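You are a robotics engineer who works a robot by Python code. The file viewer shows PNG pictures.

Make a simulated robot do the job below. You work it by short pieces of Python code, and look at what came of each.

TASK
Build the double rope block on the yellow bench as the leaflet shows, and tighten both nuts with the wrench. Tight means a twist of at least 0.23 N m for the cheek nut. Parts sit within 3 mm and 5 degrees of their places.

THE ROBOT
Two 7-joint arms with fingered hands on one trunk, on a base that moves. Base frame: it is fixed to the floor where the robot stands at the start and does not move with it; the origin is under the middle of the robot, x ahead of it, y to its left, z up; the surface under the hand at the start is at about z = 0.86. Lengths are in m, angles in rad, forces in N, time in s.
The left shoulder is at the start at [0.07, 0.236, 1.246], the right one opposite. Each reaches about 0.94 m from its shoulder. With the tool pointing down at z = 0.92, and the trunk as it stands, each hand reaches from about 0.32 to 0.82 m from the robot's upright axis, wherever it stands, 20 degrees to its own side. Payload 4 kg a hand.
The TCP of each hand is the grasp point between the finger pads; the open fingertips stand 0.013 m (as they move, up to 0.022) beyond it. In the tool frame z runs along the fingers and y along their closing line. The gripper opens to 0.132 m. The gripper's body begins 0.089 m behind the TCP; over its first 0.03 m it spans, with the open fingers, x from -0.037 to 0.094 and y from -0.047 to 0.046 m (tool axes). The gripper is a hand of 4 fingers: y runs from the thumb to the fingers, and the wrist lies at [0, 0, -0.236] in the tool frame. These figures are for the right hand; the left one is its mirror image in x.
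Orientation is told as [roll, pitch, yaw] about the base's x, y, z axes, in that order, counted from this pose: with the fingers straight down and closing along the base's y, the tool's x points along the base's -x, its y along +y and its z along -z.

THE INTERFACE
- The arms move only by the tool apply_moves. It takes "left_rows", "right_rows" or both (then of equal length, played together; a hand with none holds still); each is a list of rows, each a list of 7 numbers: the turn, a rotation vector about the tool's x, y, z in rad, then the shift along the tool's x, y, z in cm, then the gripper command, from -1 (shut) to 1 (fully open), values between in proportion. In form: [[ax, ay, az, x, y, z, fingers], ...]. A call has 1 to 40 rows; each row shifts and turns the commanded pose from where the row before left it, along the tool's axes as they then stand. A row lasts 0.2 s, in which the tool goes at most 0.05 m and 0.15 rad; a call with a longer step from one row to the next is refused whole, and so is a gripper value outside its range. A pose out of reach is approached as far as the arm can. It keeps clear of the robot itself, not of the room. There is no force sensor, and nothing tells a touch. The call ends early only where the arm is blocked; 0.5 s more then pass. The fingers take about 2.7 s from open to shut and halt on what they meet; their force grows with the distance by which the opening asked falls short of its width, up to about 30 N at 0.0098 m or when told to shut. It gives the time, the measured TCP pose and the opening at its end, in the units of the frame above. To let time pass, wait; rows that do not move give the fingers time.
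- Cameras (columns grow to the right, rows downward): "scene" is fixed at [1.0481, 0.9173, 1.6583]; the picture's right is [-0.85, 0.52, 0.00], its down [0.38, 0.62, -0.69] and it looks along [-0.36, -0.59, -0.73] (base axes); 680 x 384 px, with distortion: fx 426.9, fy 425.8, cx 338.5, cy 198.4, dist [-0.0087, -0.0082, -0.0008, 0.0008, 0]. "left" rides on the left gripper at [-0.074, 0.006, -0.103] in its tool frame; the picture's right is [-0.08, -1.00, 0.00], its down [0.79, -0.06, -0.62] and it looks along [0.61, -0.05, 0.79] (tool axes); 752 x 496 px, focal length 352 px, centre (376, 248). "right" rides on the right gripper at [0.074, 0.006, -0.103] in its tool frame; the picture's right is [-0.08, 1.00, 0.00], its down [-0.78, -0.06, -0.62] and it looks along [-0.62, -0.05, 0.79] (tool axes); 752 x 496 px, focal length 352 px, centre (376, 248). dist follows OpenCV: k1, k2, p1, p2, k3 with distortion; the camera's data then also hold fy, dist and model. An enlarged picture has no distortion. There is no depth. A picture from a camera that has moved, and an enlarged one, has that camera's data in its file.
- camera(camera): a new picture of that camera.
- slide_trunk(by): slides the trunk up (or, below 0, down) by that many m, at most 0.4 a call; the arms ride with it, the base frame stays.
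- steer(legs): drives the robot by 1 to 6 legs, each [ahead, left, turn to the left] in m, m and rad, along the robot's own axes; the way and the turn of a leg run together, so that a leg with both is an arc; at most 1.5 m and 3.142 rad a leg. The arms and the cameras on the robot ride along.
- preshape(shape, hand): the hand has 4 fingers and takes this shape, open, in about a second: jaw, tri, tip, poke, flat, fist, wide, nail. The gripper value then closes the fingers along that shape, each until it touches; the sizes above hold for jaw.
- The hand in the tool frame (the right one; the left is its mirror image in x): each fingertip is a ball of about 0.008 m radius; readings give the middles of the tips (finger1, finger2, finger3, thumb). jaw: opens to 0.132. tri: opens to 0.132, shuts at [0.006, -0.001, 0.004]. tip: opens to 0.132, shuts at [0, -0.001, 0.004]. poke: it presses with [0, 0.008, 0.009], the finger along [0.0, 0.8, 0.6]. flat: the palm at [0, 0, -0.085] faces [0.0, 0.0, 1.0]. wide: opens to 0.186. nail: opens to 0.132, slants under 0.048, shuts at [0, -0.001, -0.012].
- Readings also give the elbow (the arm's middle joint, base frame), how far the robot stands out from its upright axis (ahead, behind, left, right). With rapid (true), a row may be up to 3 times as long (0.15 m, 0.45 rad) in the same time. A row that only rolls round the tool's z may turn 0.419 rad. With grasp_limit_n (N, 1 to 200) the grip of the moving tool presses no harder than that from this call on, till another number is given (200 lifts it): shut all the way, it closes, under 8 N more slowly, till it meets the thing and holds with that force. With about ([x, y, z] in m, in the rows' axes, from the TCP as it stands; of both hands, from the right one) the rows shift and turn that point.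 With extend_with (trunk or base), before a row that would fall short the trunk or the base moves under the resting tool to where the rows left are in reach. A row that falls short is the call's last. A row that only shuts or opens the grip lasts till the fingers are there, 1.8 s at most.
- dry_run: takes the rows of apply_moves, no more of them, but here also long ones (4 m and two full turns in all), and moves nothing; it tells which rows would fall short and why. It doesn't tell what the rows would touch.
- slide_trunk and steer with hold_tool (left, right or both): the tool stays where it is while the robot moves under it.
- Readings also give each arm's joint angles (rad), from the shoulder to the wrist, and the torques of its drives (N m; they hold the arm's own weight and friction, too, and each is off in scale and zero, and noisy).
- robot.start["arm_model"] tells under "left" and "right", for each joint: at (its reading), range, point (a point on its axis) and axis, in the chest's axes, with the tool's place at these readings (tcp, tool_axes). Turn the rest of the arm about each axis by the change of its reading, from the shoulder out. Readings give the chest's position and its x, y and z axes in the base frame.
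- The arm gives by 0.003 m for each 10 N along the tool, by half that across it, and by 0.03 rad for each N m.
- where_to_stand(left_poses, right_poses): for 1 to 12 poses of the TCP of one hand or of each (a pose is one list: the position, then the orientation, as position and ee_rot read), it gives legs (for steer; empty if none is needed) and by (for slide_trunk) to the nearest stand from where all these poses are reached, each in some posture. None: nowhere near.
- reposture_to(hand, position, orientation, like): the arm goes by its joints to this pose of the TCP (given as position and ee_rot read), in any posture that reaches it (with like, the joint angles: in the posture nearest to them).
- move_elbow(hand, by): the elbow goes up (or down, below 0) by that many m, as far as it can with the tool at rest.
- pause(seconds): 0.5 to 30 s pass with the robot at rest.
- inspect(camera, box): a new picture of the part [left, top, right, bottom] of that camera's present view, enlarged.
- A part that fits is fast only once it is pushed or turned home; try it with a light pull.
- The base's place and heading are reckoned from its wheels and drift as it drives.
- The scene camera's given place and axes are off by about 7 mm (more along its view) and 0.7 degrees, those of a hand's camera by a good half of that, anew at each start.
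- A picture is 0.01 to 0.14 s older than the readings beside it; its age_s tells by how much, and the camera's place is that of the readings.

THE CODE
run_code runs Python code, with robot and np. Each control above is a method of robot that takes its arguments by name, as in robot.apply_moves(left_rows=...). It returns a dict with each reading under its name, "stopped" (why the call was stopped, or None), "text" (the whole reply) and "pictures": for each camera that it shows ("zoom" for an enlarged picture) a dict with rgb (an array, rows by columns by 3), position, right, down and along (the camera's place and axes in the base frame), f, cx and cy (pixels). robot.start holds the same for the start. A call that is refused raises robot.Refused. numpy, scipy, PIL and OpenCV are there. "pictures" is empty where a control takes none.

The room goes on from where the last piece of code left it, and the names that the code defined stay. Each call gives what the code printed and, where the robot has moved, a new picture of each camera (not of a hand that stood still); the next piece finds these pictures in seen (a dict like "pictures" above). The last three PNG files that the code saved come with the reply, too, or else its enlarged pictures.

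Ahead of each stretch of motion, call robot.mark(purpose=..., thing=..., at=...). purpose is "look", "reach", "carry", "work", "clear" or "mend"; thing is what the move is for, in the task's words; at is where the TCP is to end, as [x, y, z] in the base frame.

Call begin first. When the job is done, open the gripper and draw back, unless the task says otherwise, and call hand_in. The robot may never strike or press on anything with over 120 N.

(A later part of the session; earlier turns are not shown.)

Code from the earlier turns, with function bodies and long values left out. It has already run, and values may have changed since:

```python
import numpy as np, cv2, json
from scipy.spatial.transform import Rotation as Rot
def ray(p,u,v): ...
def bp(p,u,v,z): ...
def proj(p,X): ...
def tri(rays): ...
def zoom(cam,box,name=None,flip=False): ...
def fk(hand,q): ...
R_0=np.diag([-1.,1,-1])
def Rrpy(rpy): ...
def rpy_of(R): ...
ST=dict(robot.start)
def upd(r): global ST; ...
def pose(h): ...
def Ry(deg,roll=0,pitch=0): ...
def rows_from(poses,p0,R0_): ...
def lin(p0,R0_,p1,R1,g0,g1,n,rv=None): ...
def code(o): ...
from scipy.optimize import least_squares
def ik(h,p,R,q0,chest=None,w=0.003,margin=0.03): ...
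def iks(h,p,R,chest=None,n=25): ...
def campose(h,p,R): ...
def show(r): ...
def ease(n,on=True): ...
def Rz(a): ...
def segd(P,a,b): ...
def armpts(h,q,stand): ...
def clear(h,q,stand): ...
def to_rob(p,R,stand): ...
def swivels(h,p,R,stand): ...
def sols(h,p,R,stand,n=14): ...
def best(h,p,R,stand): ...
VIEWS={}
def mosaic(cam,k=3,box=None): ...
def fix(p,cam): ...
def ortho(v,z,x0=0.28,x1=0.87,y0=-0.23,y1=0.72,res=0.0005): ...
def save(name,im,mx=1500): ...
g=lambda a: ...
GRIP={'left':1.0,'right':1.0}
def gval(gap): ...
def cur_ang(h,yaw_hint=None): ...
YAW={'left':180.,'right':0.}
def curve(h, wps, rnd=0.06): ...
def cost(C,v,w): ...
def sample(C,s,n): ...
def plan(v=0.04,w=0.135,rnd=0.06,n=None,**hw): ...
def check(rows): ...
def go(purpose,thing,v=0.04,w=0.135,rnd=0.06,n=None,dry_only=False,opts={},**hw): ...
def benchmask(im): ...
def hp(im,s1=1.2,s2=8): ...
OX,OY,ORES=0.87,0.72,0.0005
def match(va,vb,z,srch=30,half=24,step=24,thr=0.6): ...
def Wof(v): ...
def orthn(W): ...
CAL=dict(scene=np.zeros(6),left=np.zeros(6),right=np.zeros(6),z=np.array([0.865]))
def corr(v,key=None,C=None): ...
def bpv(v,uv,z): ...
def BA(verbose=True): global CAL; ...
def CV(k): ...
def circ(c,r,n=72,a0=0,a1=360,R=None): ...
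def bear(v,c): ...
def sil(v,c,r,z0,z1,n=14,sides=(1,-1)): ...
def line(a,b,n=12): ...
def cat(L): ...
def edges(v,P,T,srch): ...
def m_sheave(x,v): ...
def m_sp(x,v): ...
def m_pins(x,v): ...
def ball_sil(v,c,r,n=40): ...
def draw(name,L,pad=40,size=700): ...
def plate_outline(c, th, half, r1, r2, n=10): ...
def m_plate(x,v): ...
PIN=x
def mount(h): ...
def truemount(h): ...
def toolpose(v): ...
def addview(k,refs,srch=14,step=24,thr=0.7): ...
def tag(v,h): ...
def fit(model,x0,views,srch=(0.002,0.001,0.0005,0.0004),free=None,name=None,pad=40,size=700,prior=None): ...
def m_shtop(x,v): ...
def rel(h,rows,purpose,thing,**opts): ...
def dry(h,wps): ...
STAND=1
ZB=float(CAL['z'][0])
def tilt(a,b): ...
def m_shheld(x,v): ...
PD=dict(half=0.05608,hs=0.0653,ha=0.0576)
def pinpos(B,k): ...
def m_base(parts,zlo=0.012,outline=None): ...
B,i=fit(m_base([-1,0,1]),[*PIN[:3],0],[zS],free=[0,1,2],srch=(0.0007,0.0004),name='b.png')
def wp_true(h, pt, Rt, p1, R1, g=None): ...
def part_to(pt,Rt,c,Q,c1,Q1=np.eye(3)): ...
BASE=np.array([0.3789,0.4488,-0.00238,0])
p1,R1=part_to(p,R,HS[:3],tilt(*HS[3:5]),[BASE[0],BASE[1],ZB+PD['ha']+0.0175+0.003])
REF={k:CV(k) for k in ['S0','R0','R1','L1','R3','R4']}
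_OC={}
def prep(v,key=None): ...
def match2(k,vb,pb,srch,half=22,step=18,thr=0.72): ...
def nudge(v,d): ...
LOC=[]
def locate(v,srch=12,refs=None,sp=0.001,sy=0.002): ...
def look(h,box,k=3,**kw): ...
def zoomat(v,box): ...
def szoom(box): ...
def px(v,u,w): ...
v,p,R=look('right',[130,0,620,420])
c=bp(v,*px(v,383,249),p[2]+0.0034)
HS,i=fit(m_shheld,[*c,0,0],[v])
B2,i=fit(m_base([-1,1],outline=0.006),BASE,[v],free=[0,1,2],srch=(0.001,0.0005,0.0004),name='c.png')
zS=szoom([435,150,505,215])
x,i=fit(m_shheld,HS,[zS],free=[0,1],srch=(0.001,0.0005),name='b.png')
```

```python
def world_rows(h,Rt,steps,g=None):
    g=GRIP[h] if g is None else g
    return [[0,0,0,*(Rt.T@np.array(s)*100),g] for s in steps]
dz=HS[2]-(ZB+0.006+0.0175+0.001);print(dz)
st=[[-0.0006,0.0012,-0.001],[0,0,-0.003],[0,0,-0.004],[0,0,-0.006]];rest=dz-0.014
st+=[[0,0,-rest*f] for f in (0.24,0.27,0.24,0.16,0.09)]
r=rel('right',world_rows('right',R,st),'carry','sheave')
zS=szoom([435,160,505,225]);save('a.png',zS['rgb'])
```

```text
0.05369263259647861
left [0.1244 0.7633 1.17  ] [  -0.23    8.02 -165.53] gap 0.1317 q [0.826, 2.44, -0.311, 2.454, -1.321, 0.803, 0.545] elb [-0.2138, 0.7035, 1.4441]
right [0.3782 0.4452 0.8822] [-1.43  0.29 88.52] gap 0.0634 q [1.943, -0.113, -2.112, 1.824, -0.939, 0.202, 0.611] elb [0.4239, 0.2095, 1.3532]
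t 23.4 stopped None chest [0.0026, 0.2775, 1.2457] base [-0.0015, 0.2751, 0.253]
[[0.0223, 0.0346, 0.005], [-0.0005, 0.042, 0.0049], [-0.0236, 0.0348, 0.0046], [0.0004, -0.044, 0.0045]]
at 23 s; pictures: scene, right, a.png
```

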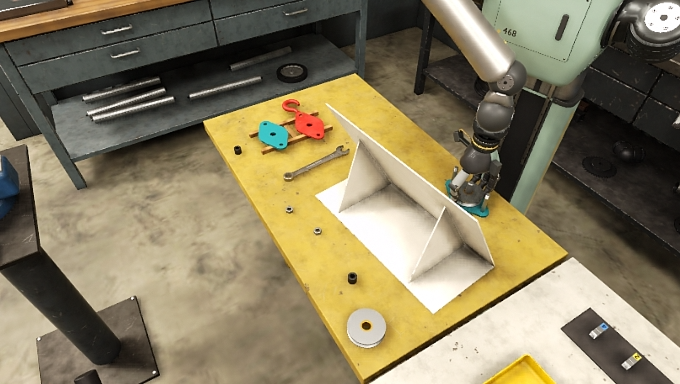

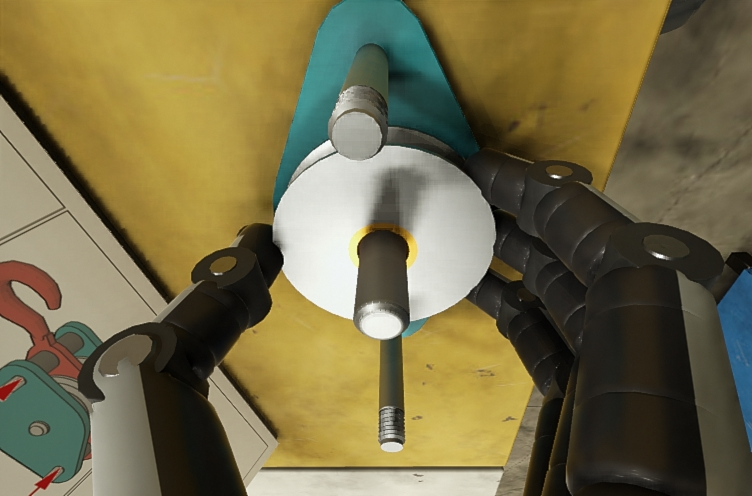

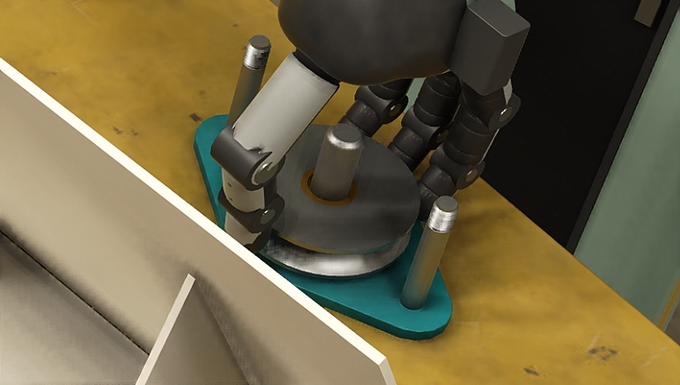

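```python
v,p,R=look('right',[130,0,680,470]);REF['R5']=v
save('a.png',zoomat(v,[330,390,455,470])['rgb'])
B2,i=fit(m_base([-1,0,1],zlo=0.03),BASE,[v],free=[0,1,2,3],srch=(0.001,0.0005,0.0003),name='b.png');print('hand',B2*1000,i)
r=rel('right',[[0,0,0,0,0,0,gval(0.094)]],'clear','sheave')
p=np.array(ST['right_position'])
r=go('reach','spacer',right=[(p+[0,0,0.085],None,None),([0.42,0.33,0.975],89,None),([0.479,0.175,0.955],89,None)],rnd=0.04)
r=upd(robot.preshape(shape='tip',hand='right'));GRIP['right']=1.0;show(r);print(ST['right_fingertips'])
```

```text
located n=297 med=0.18mm d= [-0.56  0.85  0.18  1.67 -0.06 -1.01] sd [0.2  0.12 0.16 0.45 0.4  0.64]
tcp [0.3793 0.4483 0.8827] [-1.39  0.27 88.94]
hand [378.8738 448.6916  -2.329   -0.0131] n=131/132 med=0.030mm in=0.95
left [0.1243 0.7631 1.1699] [  -0.23    8.02 -165.53] gap 0.1317 q [0.824, 2.438, -0.311, 2.454, -1.321, 0.801, 0.545] elb [-0.2157, 0.7017, 1.4449]
right [0.3785 0.4455 0.8823] [-1.43  0.29 88.52] gap 0.0945 q [1.943, -0.113, -2.112, 1.82, -0.939, 0.204, 0.609] elb [0.4239, 0.2095, 1.3532]
t 25.1 stopped None chest [0.0022, 0.2771, 1.2457] base [-0.0015, 0.2751, 0.253]
[[0.0235, 0.0547, 0.0051], [-0.0008, 0.0548, 0.0058], [-0.0226, 0.0545, 0.0053], [-0.0002, -0.0572, 0.0037]]
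12 rows: every row is in reach
left [0.1242 0.7617 1.1707] [  -0.23    8.02 -165.53] gap 0.1317 q [0.827, 2.435, -0.321, 2.456, -1.319, 0.792, 0.545] elb [-0.2165, 0.7023, 1.4472]
right [0.4801 0.1747 0.9556] [-0.4  -0.06 89.09] gap 0.0948 q [2.142, 0.737, -2.232, 2.176, -1.131, 0.19, 0.044] elb [0.4114, -0.0825, 1.3799]
t 28.6 stopped None chest [0.001, 0.2773, 1.2479] base [-0.0015, 0.2751, 0.253]
left [0.1242 0.7617 1.1707] [  -0.34    8.02 -165.53] gap 0.1317 q [0.827, 2.435, -0.321, 2.456, -1.319, 0.792, 0.545] elb [-0.2152, 0.7041, 1.4432]
right [0.48   0.1749 0.9557] [-0.4  -0.06 89.09] gap 0.1306 q [2.142, 0.737, -2.231, 2.178, -1.131, 0.19, 0.045] elb [0.4114, -0.0825, 1.3799]
t 29.5 stopped None chest [0.0011, 0.2773, 1.2479] base [-0.0015, 0.2751, 0.253]
[[0.0223, 0.101, -0.0108], [0.0, 0.0745, 0.0051], [-0.023, 0.1009, -0.0113], [-0.0001, -0.0737, 0.0042]]
at 29 s; pictures: scene, right, a.png, b.png
```

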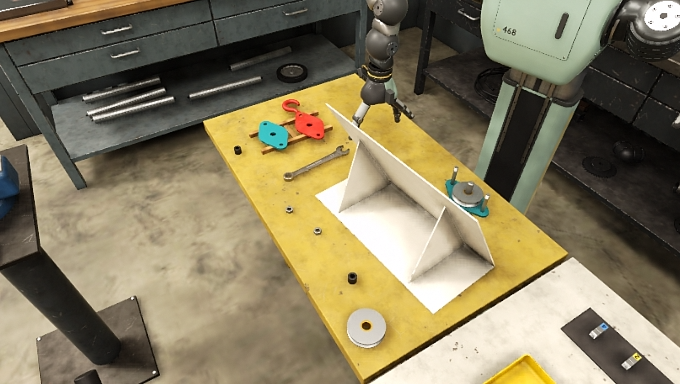

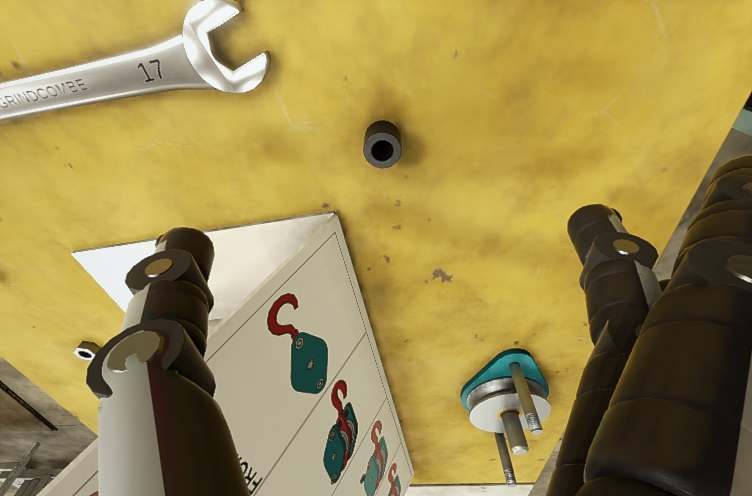

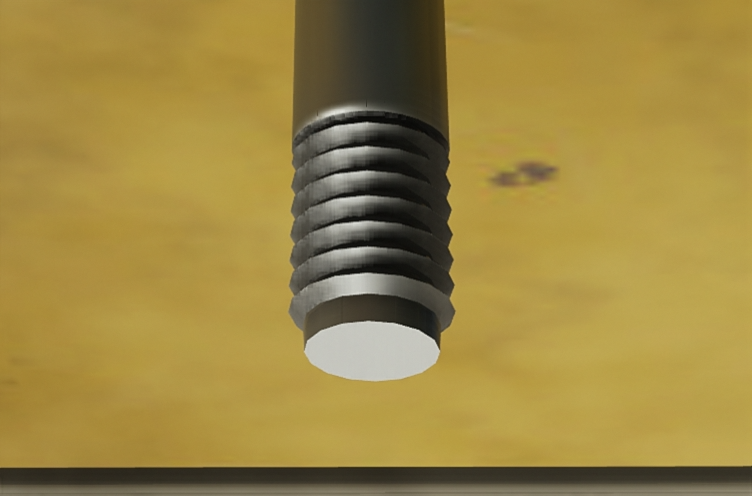

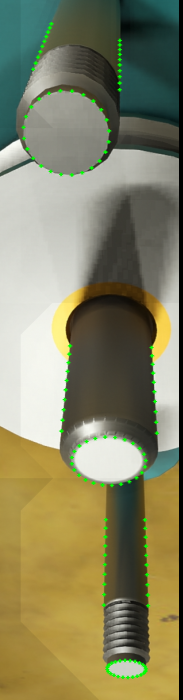

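```python
v,p,R=look('right',[0,0,680,360]);REF['R6']=v
z=zoomat(v,[320,103,445,186])
c=bp(v,*px(v,382,151),ZB+0.0177)
x,i=fit(m_sp,[c[0],c[1],0.0177,0.0098,0.0056],[z],srch=(0.001,0.0005,0.0003),name='a.png');print(x*1000,i,SP4*1000);SP4=x
tg=np.array([x[0],x[1],ZB+0.016]);Rg=Ry(89);tg=tg-Rg@[0,-0.001,0]
r=go('reach','spacer',v=0.02,right=[wp_true('right',p,R,tg+[0,0,0.025],Rg,gval(0.045)),wp_true('right',p,R,tg,Rg,gval(0.036))],rnd=0.02)
print(ST['right_fingertips'])
```

```text
located n=859 med=0.14mm d= [-1.1   0.72 -1.19 -0.12  0.1  -0.51] sd [0.07 0.06 0.07 0.31 0.19 0.17]
tcp [0.4804 0.1791 0.955 ] [-0.38  0.01 89.46]
[479.609  175.6092  18.7959   9.6033   5.736 ] n=89/90 med=0.060mm in=0.85 [479.9799 176.4372  17.6625   9.8078   5.5484]
12 rows: every row is in reach
left [0.1242 0.7616 1.1706] [  -0.23    8.02 -165.53] gap 0.1317 q [0.829, 2.433, -0.323, 2.457, -1.319, 0.791, 0.545] elb [-0.2132, 0.706, 1.4449]
right [0.4766 0.1706 0.8796] [ 0.23 -0.11 88.52] gap 0.0378 q [1.906, 0.75, -2.206, 2.115, -1.101, 0.01, -0.005] elb [0.4374, -0.0793, 1.3201]
t 32.4 stopped None chest [0.0019, 0.2773, 1.2494] base [-0.0015, 0.2751, 0.253]
[[0.0227, 0.0997, -0.0096], [0.001, 0.0228, 0.0043], [-0.0229, 0.1026, -0.0122], [0.0, -0.0306, 0.0031]]
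at 32 s; pictures: scene, right, a.png
```

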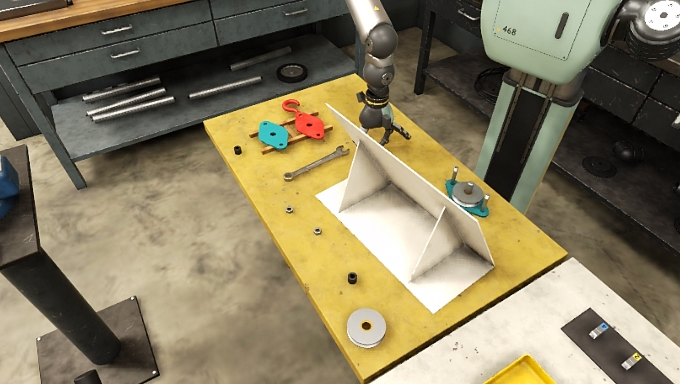

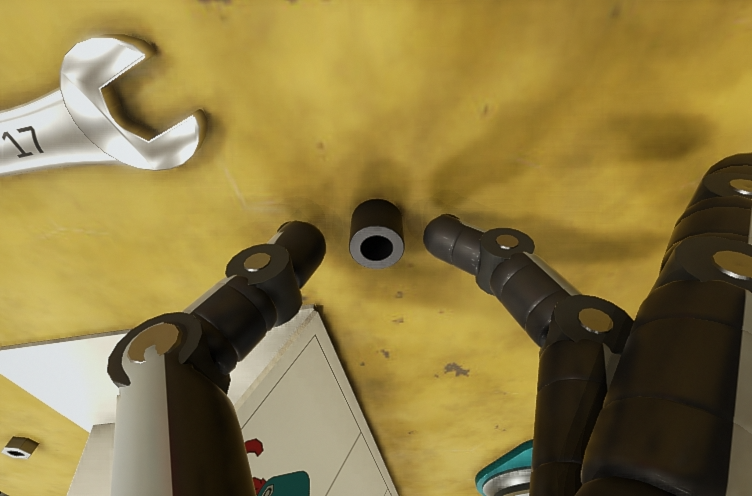

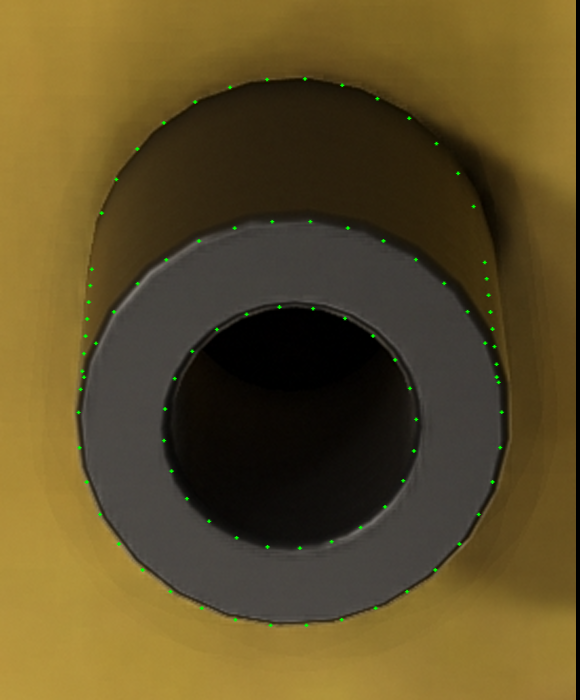

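```python
z6=z
v,p,R=look('right',[0,0,680,400])
z=zoomat(v,[314,192,439,275])
def m_sp2(x,v):
    c=[x[0],x[1],ZB+x[2]];b=bear(v,c)
    return cat([circ(c,x[4],36),circ(c,x[5],24),circ([x[0],x[1],ZB+0.0003],x[3],14,b-70,b+70),sil(v,c,x[3],ZB+0.002,c[2]-0.003,10)])
x,i=fit(m_sp2,[0.4794,0.176,0.0179,0.00995,0.00965,0.00585],[z,z6],srch=(0.0007,0.0003,0.00015),name='a.png');print(x*1000,i);SP4=x
print('tool',R.T@(np.array([x[0],x[1],ZB+x[2]])-p))
```

```text
located n=248 med=0.10mm d= [ 0.03 -0.46 -0.33 -0.09 -0.01 -1.14] sd [0.16 0.1  0.14 0.77 0.7  0.56]
tcp [0.4776 0.1753 0.8786] [ 0.2  -0.14 88.97]
[479.5578 175.999   17.8266  10.0581   9.5907   5.8732] n=164/188 med=0.044mm in=1.00
tool [-0.0008 -0.0019 -0.0007]
at 32 s; pictures: a.png
```

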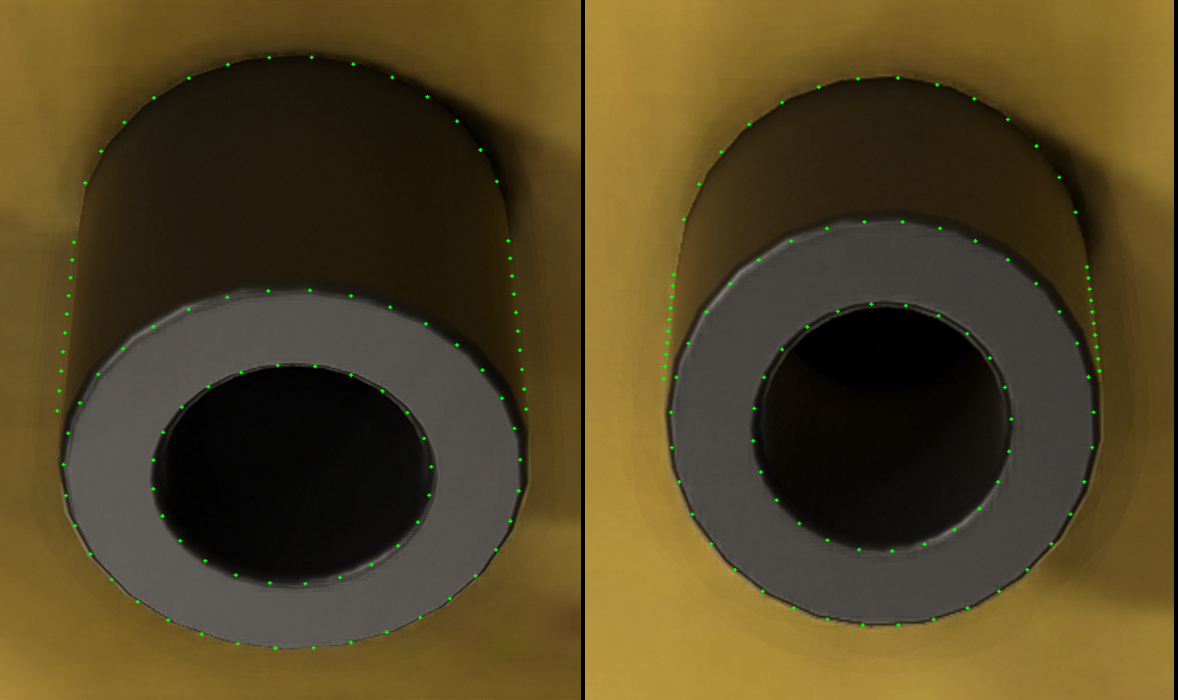

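```python
r=rel('right',[[0,0,0,-0.08,0,0.1,GRIP['right']],[0,0,0,0,0,0,-1]],'reach','spacer',grasp_limit_n=10)
def toolview(h,box):
    z=fix(zoom(h,box),h);t,M=truemount(h);F=R_0      # a frame that rides with the tool, z up
    z['position']=F@t;z['right'],z['down'],z['along']=(F@M).T;return z
def m_spheld(x,v):
    Q=tilt(x[3],x[4]);c=np.array(x[:3]);vv=dict(position=Q.T@(v['position']-c));b=bear(vv,[0,0,0])
    P,T=cat([circ([0,0,0],0.00959,36),circ([0,0,0],0.00587,30),circ([0,0,-0.0175],0.01,14,b-55,b+55)])
    return P@Q.T+c,T@Q.T
zt=toolview('right',[314,192,439,275])
x,i=fit(m_spheld,[0,-0.0015,0.0017,0,0],[zt],srch=(0.0015,0.0007,0.0003,0.00015),name='a.png',pad=80);print(x*1000,i)
```

```text
left [0.1243 0.7616 1.1707] [  -0.23    8.02 -165.53] gap 0.1317 q [0.827, 2.433, -0.323, 2.457, -1.319, 0.791, 0.545] elb [-0.2132, 0.706, 1.4449]
right [0.4763 0.1715 0.8778] [ 0.23 -0.11 88.52] gap 0.0161 q [1.902, 0.747, -2.208, 2.112, -1.098, 0.009, -0.005] elb [0.4393, -0.0809, 1.318]
t 34.3 stopped None chest [0.0019, 0.2773, 1.2494] base [-0.0015, 0.2751, 0.253]
[[0.0223, 0.0915, -0.0022], [0.0, 0.0139, 0.0056], [-0.0229, 0.088, -0.0016], [0.0002, -0.0189, 0.0029]]
[-0.1843 -1.3843  2.6945 -0.1468  0.6963] n=71/80 med=0.022mm in=1.00
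at 34 s; pictures: scene, right, a.png
```

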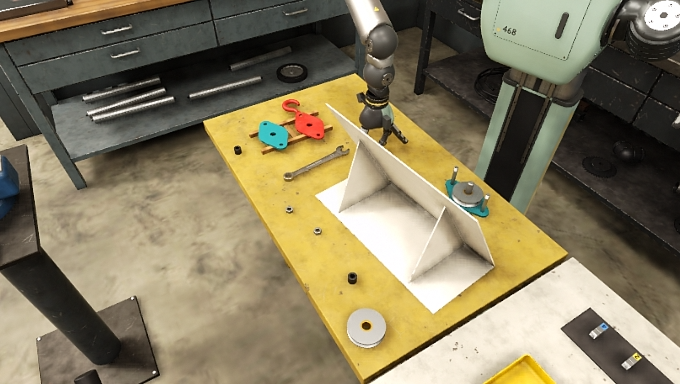

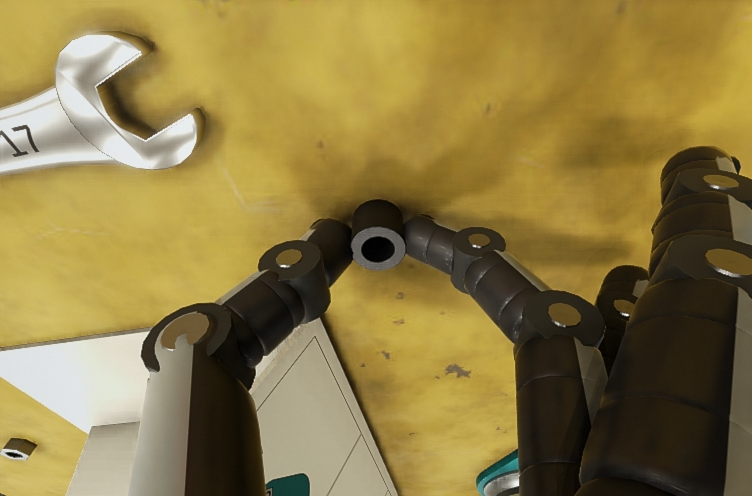

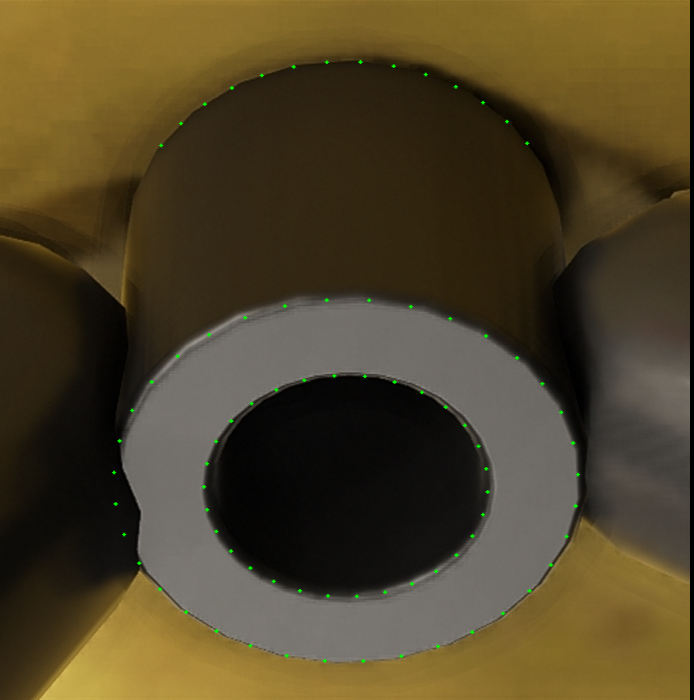

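```python
def true_est(h):
    p,R=pose(h);s=CAL.get(('s',STAND),np.zeros(3));c=np.array([0.4,0.4,0]);Q=Rz(s[2])
    return Q@(p-c)+c+[s[0],s[1],0],Q@R
def W(h,p1,a,g=None):
    pt,Rt=true_est(h);R1=Ry(a) if np.isscalar(a) else a
    w=wp_true(h,pt,Rt,p1,R1,g)
    if np.isscalar(a): w[1][2]+=360*np.round((a-w[1][2])/360)
    return w
def inhand(x): return R_0@np.array(x[:3]),R_0@tilt(x[3],x[4])   # position and axes of the part in the tool frame
IH=inhand(x)
def tool_for(IH,c,yaw):
    # tool pose that puts the held part at c, upright, with the tool near this yaw
    R=Ry(yaw);n=R@IH[1][:,2];ax=np.cross(n,[0,0,1.]);R=Rot.from_rotvec(ax/max(1e-9,np.linalg.norm(ax))*np.arcsin(np.linalg.norm(ax))).as_matrix()@R
    return np.array(c)-R@IH[0],R
BASE=np.array([0.37885,0.44872,-0.00235,0])
pt,_=true_est('right');s1=pinpos(BASE,1)
p1,R1=tool_for(IH,[*s1,ZB+PD['hs']+0.0178+0.006],89)
r=go('carry','spacer',right=[W('right',pt+[0,0,0.06],89),W('right',[0.42,0.30,0.972],89),W('right',p1+[0,-0.01,0.02],R1),W('right',p1,R1)],rnd=0.05)
```

```text
13 rows: every row is in reach
left [0.1249 0.7635 1.1709] [  -0.23    8.02 -165.53] gap 0.1317 q [0.827, 2.435, -0.318, 2.459, -1.319, 0.794, 0.548] elb [-0.2149, 0.703, 1.4461]
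right [0.3804 0.5018 0.9465] [ 0.   -0.52 88.58] gap 0.016 q [1.906, -0.148, -1.888, 1.628, -1.175, 0.305, 0.494] elb [0.4207, 0.2242, 1.3502]
t 38.3 stopped None chest [0.0004, 0.2796, 1.2488] base [-0.0015, 0.2751, 0.253]
at 38 s; pictures: scene, right
```

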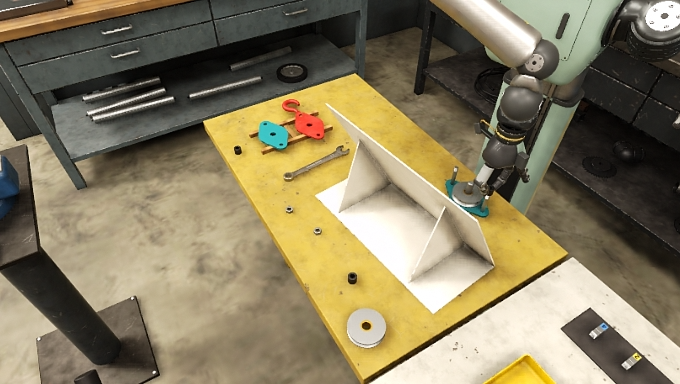

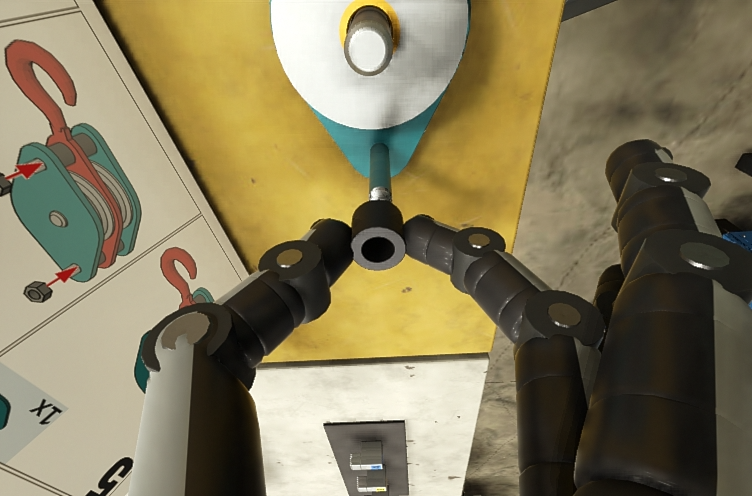

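```python
print(ST['right_fingertips'])
def to_world(IH,p,R): return p+R@IH[0],R@IH[1]
def hover_check(parts,box=[130,0,620,380],zlo=0.026,sbox=[450,150,520,210]):
    global v,p,R,IH,B2,c,Q,xs
    v,p,R=look('right',box)
    zt=toolview('right',[314,192,439,275]);x0=[*(R_0@IH[0]),*(Rot.from_matrix(R_0@IH[1]).as_rotvec()[:2]/10)]
    x,i=fit(m_spheld,x0,[zt],srch=(0.0015,0.0007,0.0003,0.00015),name='a.png',pad=80);print('in hand',x*1000,i);IH=inhand(x)
    B2,i=fit(m_base(parts,zlo=zlo),BASE,[v],free=[0,1,2,3],prior=[.002,.002,.0003,.0002],srch=(0.001,0.0005,0.0003),name='b.png');print('base',B2*1000,i)
    c,Q=to_world(IH,p,R);bot=c-Q[:,2]*0.0178
    print('top',c*1000,'bottom',bot*1000,'tilt deg',np.degrees(Q[:2,2]))
    for k in(-1,1): print('stud',k,'offset',(bot[:2]-pinpos(B2,k))*1000,'gap',(bot[2]-ZB-B2[3]-PD['hs'])*1000)
    zS=szoom(sbox);xs,i=fit(m_spheld,[*c,*(Rot.from_matrix(Q@Rz(-np.arctan2(Q[1,0],Q[0,0]))).as_rotvec()[:2]/10)],[zS],free=[0,1],srch=(0.0007,0.0004),name='c.png',pad=100);print('scene',xs*1000,i)
hover_check([0,1])
```

```text
[[0.0228, 0.0792, 0.0035], [0.0, 0.0139, 0.0056], [-0.0233, 0.0887, -0.0015], [0.0007, -0.0171, 0.0032]]
located n=309 med=0.16mm d= [ 0.52  1.6  -0.94  1.58  0.76 -0.25] sd [0.23 0.15 0.21 0.8  0.78 0.53]
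tcp [0.38   0.5053 0.947 ] [ 0.11 -0.51 89.02]
in hand [-0.2816 -1.407   2.9731 -0.3097  0.3617] n=71/80 med=0.027mm in=1.00
base [378.8137 448.6733  -2.3148   0.3833] n=53/88 med=0.045mm in=0.85
top [381.4046 505.004  949.9884] bottom [381.4274 505.0983 932.1886] tilt deg [-0.0732 -0.3035]
stud -1 offset [  3.9117 112.49  ] gap 5.028293390224675
stud 1 offset [1.3156 0.36  ] gap 5.028293390224675
scene [381.7179 504.8308 949.9884   0.5298  -0.1277] n=63/80 med=0.216mm in=0.48
at 38 s; pictures: a.png, b.png, c.png
```

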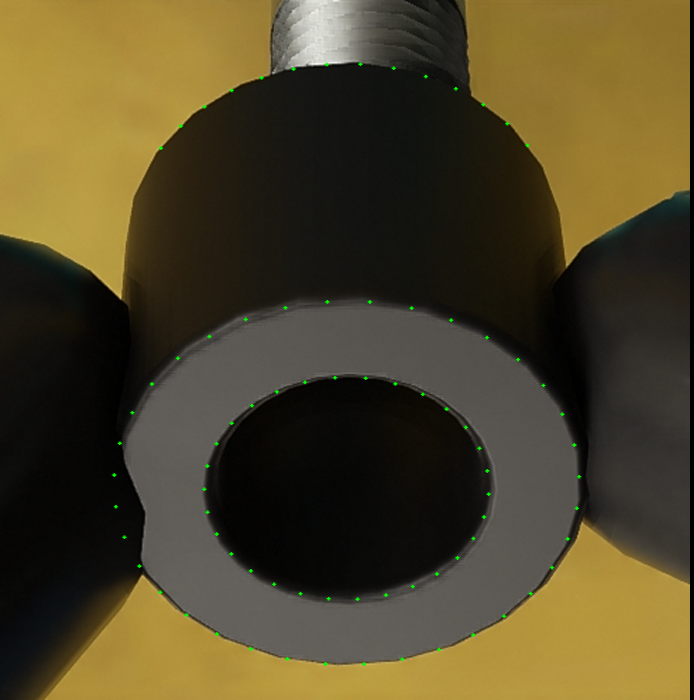

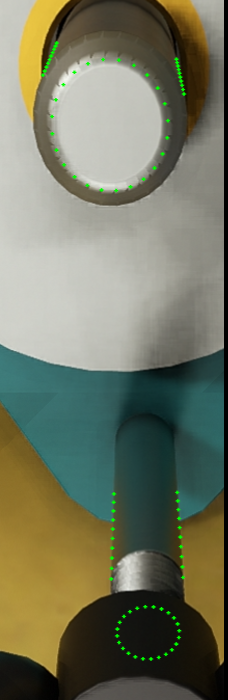

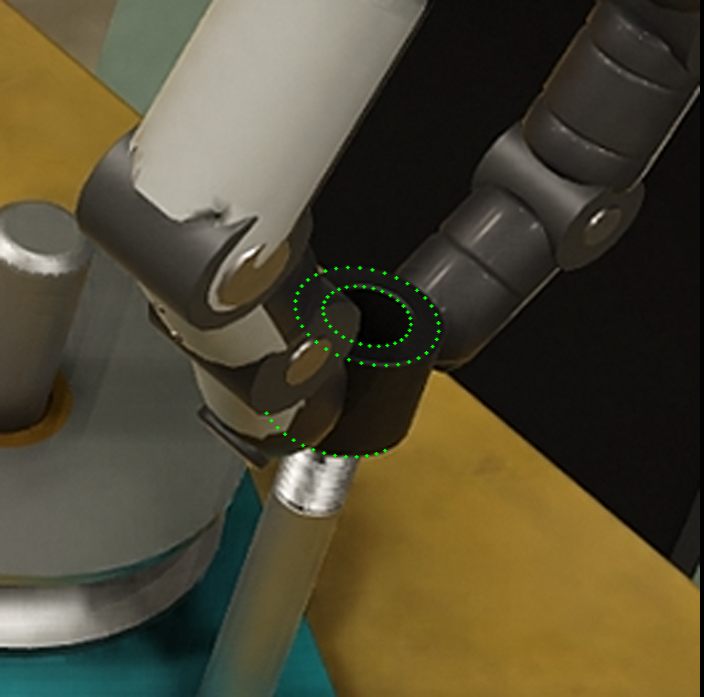

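```python
def slide_down(h,R,dxy,dz,thing,first=(0.001,0.002,0.003,0.004,0.006)):
    st=[[dxy[0],dxy[1],-first[0]]]+[[0,0,-f] for f in first[1:]];rest=dz-sum(first)
    n=max(2,int(np.ceil(rest/0.011))+1);w=np.minimum(1,np.arange(n,0,-1)/2.5);w/=w.sum()
    st+=[[0,0,-rest*f] for f in w]
    return rel(h,world_rows(h,R,st),'carry',thing)
r=slide_down('right',R,[-0.0013,-0.0003],c[2]-(ZB+0.006+0.0178+0.0006),'spacer')
save('a.png',szoom([450,165,520,225])['rgb'])
```

```text
left [0.1249 0.7636 1.1708] [  -0.23    8.02 -165.53] gap 0.1317 q [0.827, 2.436, -0.314, 2.459, -1.319, 0.796, 0.548] elb [-0.2149, 0.703, 1.4461]
right [0.3773 0.501  0.883 ] [ 0.   -0.52 88.58] gap 0.0158 q [1.805, -0.185, -1.988, 1.597, -1.094, 0.213, 0.492] elb [0.424, 0.2404, 1.3127]
t 40.9 stopped None chest [0.0013, 0.279, 1.2478] base [-0.0015, 0.2752, 0.253]
[[0.0228, 0.0792, 0.0035], [0.0, 0.0139, 0.0056], [-0.0233, 0.0887, -0.0015], [0.0007, -0.0171, 0.0032]]
at 41 s; pictures: scene, right, a.png
```

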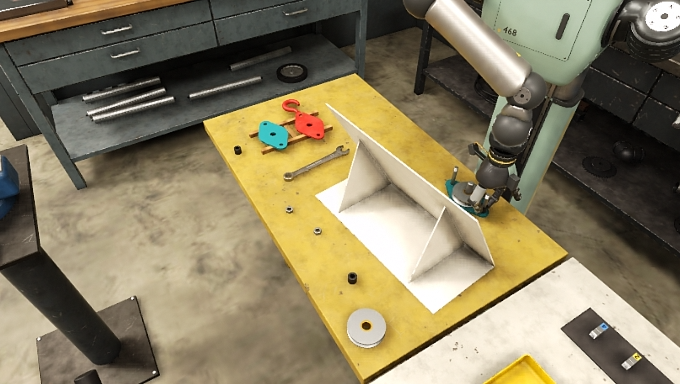

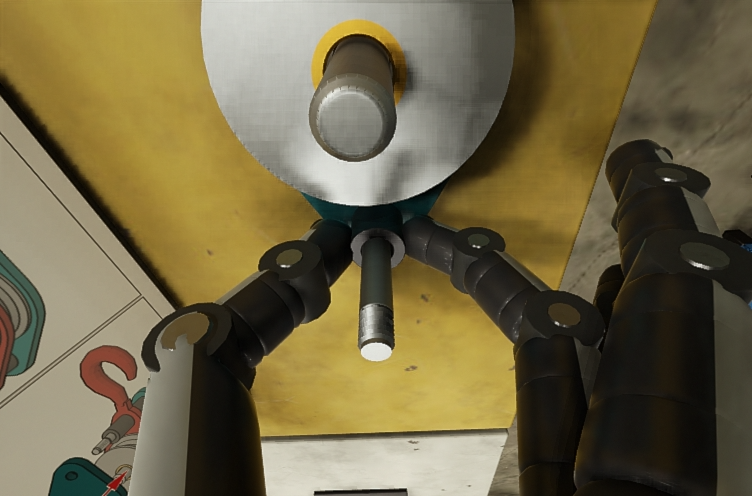

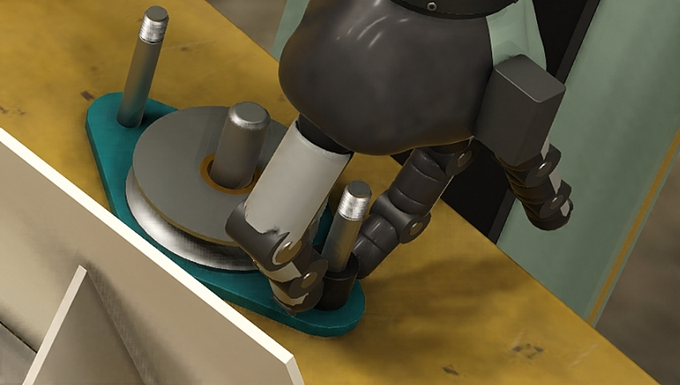

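```python
v3=REF['R3'];c=bp(v3,*px(v3,237.5,383),ZB+0.0178)
x,i=fit(m_sp2,[c[0],c[1],*SP4[2:]],[v3,REF['R1']],free=[0,1],srch=(0.001,0.0005,0.0003));print(x*1000,i);SP3=x
zS=szoom([340,115,380,140]);draw('a.png',[(zS,m_sp2(x,zS)[0])],pad=100)
r=rel('right',[[0,0,0,0,0,0,gval(0.038)]],'clear','spacer')
pt,_=true_est('right');tg=np.array([SP3[0],SP3[1],ZB+0.0155])-Ry(89)@[0,-0.0014,0]
r=go('reach','spacer',right=[W('right',pt+[0,0,0.085],89),W('right',[0.41,0.30,0.97],89),W('right',tg+[0,0,0.075],89),W('right',tg,89)],rnd=0.035)
```

```text
[468.7222  83.0187  17.8266  10.0581   9.5907   5.8732] n=184/188 med=0.117mm in=0.68
left [0.1249 0.7635 1.1709] [  -0.23    8.02 -165.53] gap 0.1317 q [0.827, 2.436, -0.316, 2.457, -1.319, 0.796, 0.548] elb [-0.2149, 0.703, 1.4461]
right [0.3769 0.5005 0.8829] [ 0.   -0.52 88.58] gap 0.0376 q [1.805, -0.183, -1.988, 1.597, -1.094, 0.213, 0.492] elb [0.422, 0.2373, 1.3145]
t 42.6 stopped None chest [0.0011, 0.2787, 1.2478] base [-0.0015, 0.2751, 0.253]
[[0.0232, 0.102, -0.0114], [-0.0006, 0.0268, 0.0048], [-0.0236, 0.1024, -0.011], [0.0001, -0.029, 0.0044]]
17 rows: every row is in reach
left [0.1239 0.761  1.1712] [  -0.34    8.02 -165.53] gap 0.1317 q [0.824, 2.436, -0.316, 2.452, -1.321, 0.798, 0.541] elb [-0.2116, 0.7058, 1.4449]
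right [0.4672 0.08   0.8782] [ 0.11  0.23 88.81] gap 0.0378 q [1.939, 1.047, -2.231, 2.192, -1.197, -0.044, -0.22] elb [0.3823, -0.1671, 1.2963]
t 47.1 stopped None chest [0.0005, 0.2773, 1.2469] base [-0.0015, 0.2751, 0.253]
at 47 s; pictures: scene, right, a.png
```

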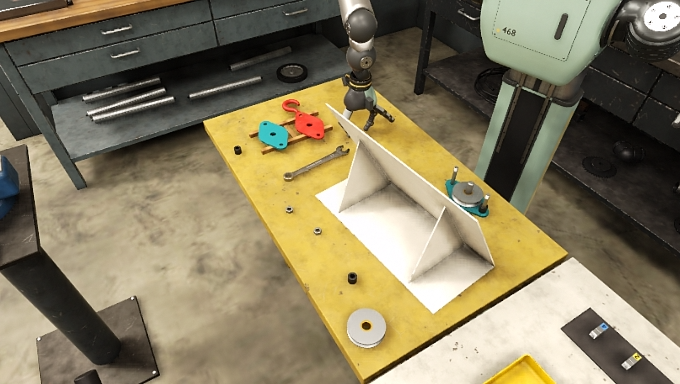

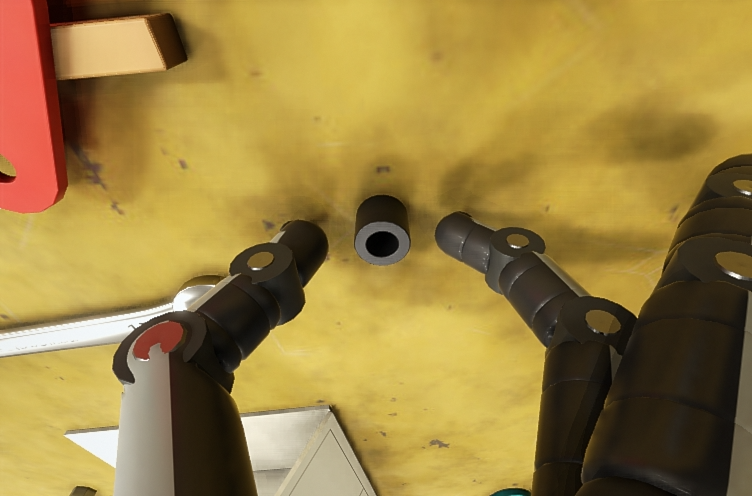

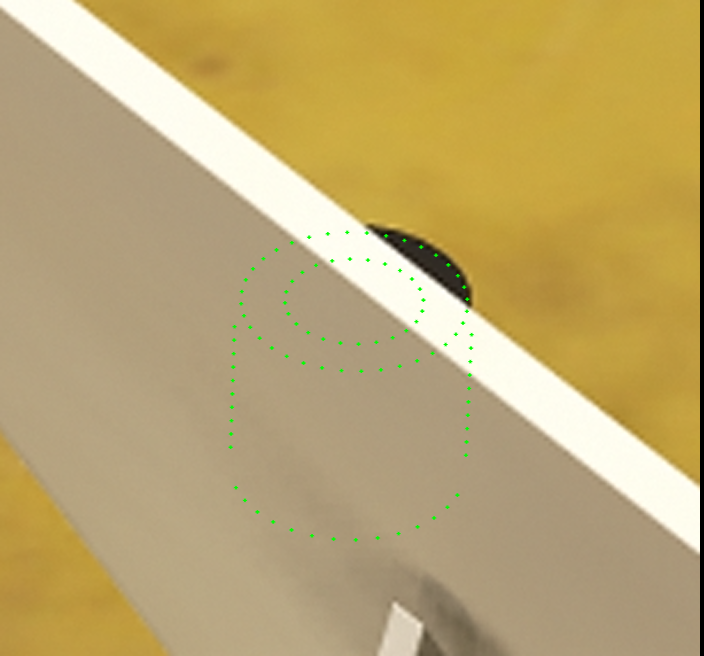

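```python
def centre_on_spacer(h,uv,tgt=(0,-0.0014,0.0025)):
    zt=toolview(h,[uv[0]-62,uv[1]-50,uv[0]+63,uv[1]+33]);b=dict(zt);b.update(f=352.5,cx=375.5,cy=247.5)
    best_=None
    for z0 in (-0.002,0,0.002,0.004):
        c=bp(b,*uv,z0);x,i=fit(m_spheld,[*c,0,0],[zt],free=[0,1,2],srch=(0.001,0.0005,0.0002))
        sc=float(i.split('in=')[1])*int(i[2:].split('/')[0])-float(i.split('med=')[1][:5])*100
        if best_ is None or sc>best_[0]: best_=(sc,x,i)
    _,x,i=best_;draw('a.png',[(zt,m_spheld(x,zt)[0])],pad=80);print(x*1000,i)
    return R_0@(x[:3]-np.array(tgt))*100
d=centre_on_spacer('right',(382,243));print(d)
if np.abs(d).max()<0.35:
    r=rel('right',[[0,0,0,*d,GRIP['right']],[0,0,0,0,0,0,-1]],'reach','spacer',grasp_limit_n=10)
    zt=toolview('right',[314,192,439,275])
    x,i=fit(m_spheld,[0,-0.0014,0.0027,0,0],[zt],srch=(0.0015,0.0007,0.0003,0.00015),name='b.png',pad=80);print(x*1000,i);IH=inhand(x)
```

```text
[-1.3589  0.1969  1.4344  0.      0.    ] n=78/80 med=0.044mm in=1.00
[0.1359 0.1597 0.1066]
left [0.124  0.7611 1.1712] [  -0.34    8.02 -165.53] gap 0.1317 q [0.824, 2.436, -0.316, 2.452, -1.321, 0.798, 0.541] elb [-0.2116, 0.7058, 1.4449]
right [0.4659 0.0786 0.876 ] [ 0.23  0.23 88.81] gap 0.0161 q [1.936, 1.052, -2.232, 2.197, -1.196, -0.051, -0.22] elb [0.3806, -0.1669, 1.2983]
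t 49.0 stopped None chest [0.0006, 0.2773, 1.2469] base [-0.0015, 0.2751, 0.253]
[[0.0233, 0.0938, -0.0045], [0.0005, 0.015, 0.0044], [-0.0228, 0.095, -0.0062], [-0.0004, -0.0167, 0.0026]]
[-0.3505  0.3132  3.7128 -1.7382 -0.2625] n=73/80 med=0.028mm in=1.00
at 49 s; pictures: scene, right, a.png, b.png
```

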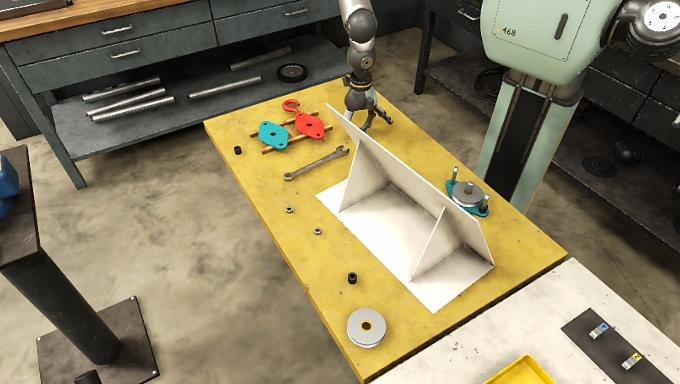

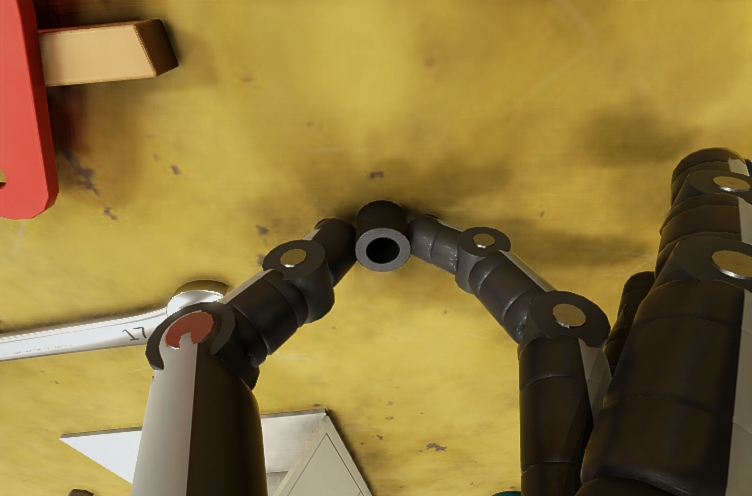

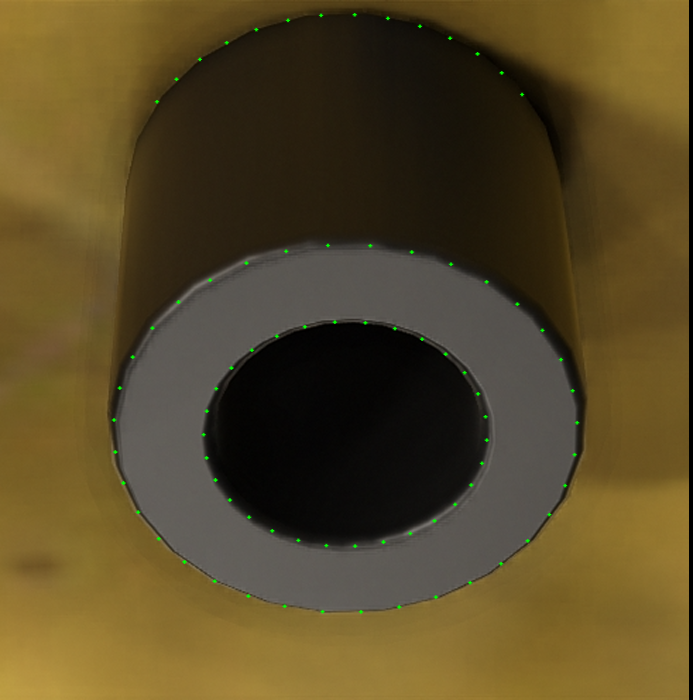

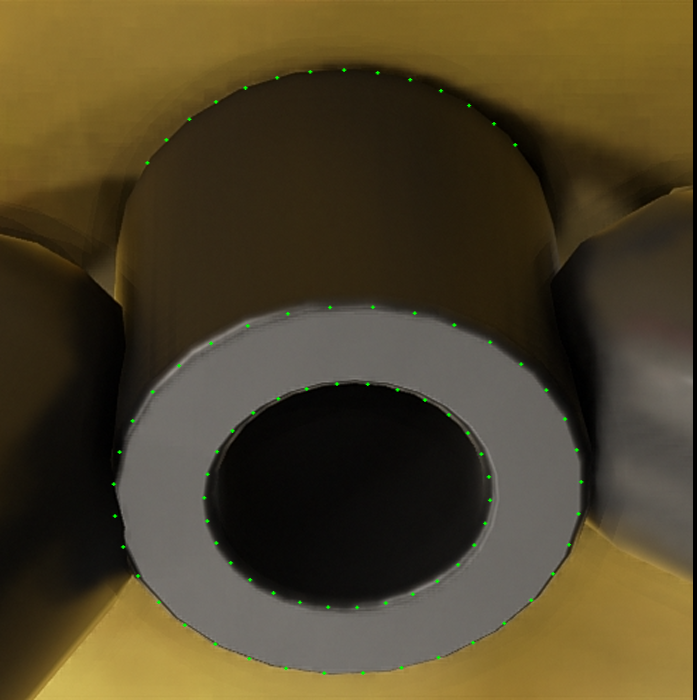

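```python
pt,_=true_est('right');s1=pinpos(BASE,-1)
p1,R1=tool_for(IH,[*s1,ZB+PD['hs']+0.0178+0.006],89)
r=go('carry','spacer',right=[W('right',pt+[0,0,0.06],89),W('right',[0.42,0.25,0.968],89),W('right',p1+[0,-0.01,0.02],R1),W('right',p1,R1)],rnd=0.05)
hover_check([-1,0,1],box=[130,0,620,440],sbox=[425,135,495,195])
```

```text
12 rows: every row is in reach
left [0.1239 0.7623 1.1708] [  -0.23    8.02 -165.53] gap 0.1317 q [0.826, 2.436, -0.314, 2.454, -1.321, 0.798, 0.545] elb [-0.2142, 0.7027, 1.4426]
right [0.375  0.3882 0.9487] [ 0.92  0.17 88.75] gap 0.016 q [1.906, 0.152, -1.866, 2.007, -1.208, 0.215, 0.55] elb [0.4555, 0.1268, 1.352]
t 52.5 stopped None chest [0.0014, 0.2783, 1.2469] base [-0.0015, 0.2751, 0.253]
located n=785 med=0.15mm d= [-0.66  0.44 -0.11  0.88  0.74  0.03] sd [0.08 0.05 0.1  0.27 0.3  0.17]
tcp [0.3763 0.3927 0.9484] [ 0.94  0.24 88.99]
in hand [-0.2927  0.1935  3.7495 -1.8679 -0.2817] n=71/80 med=0.025mm in=1.00
base [378.817  448.3754  -2.3163   0.1682] n=95/132 med=0.041mm in=0.94
top [376.2059 392.4728 952.1567] bottom [376.2456 392.4483 934.3568] tilt deg [-0.1278  0.079 ]
stud -1 offset [-1.2725  0.1378] gap 7.41153189297844
stud 1 offset [  -3.8702 -111.9921] gap 7.41153189297844
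scene [375.9537 392.067  952.1567  -0.1379  -0.223 ] n=66/80 med=0.246mm in=0.42
at 53 s; pictures: scene, right, a.png, b.png, c.png
```

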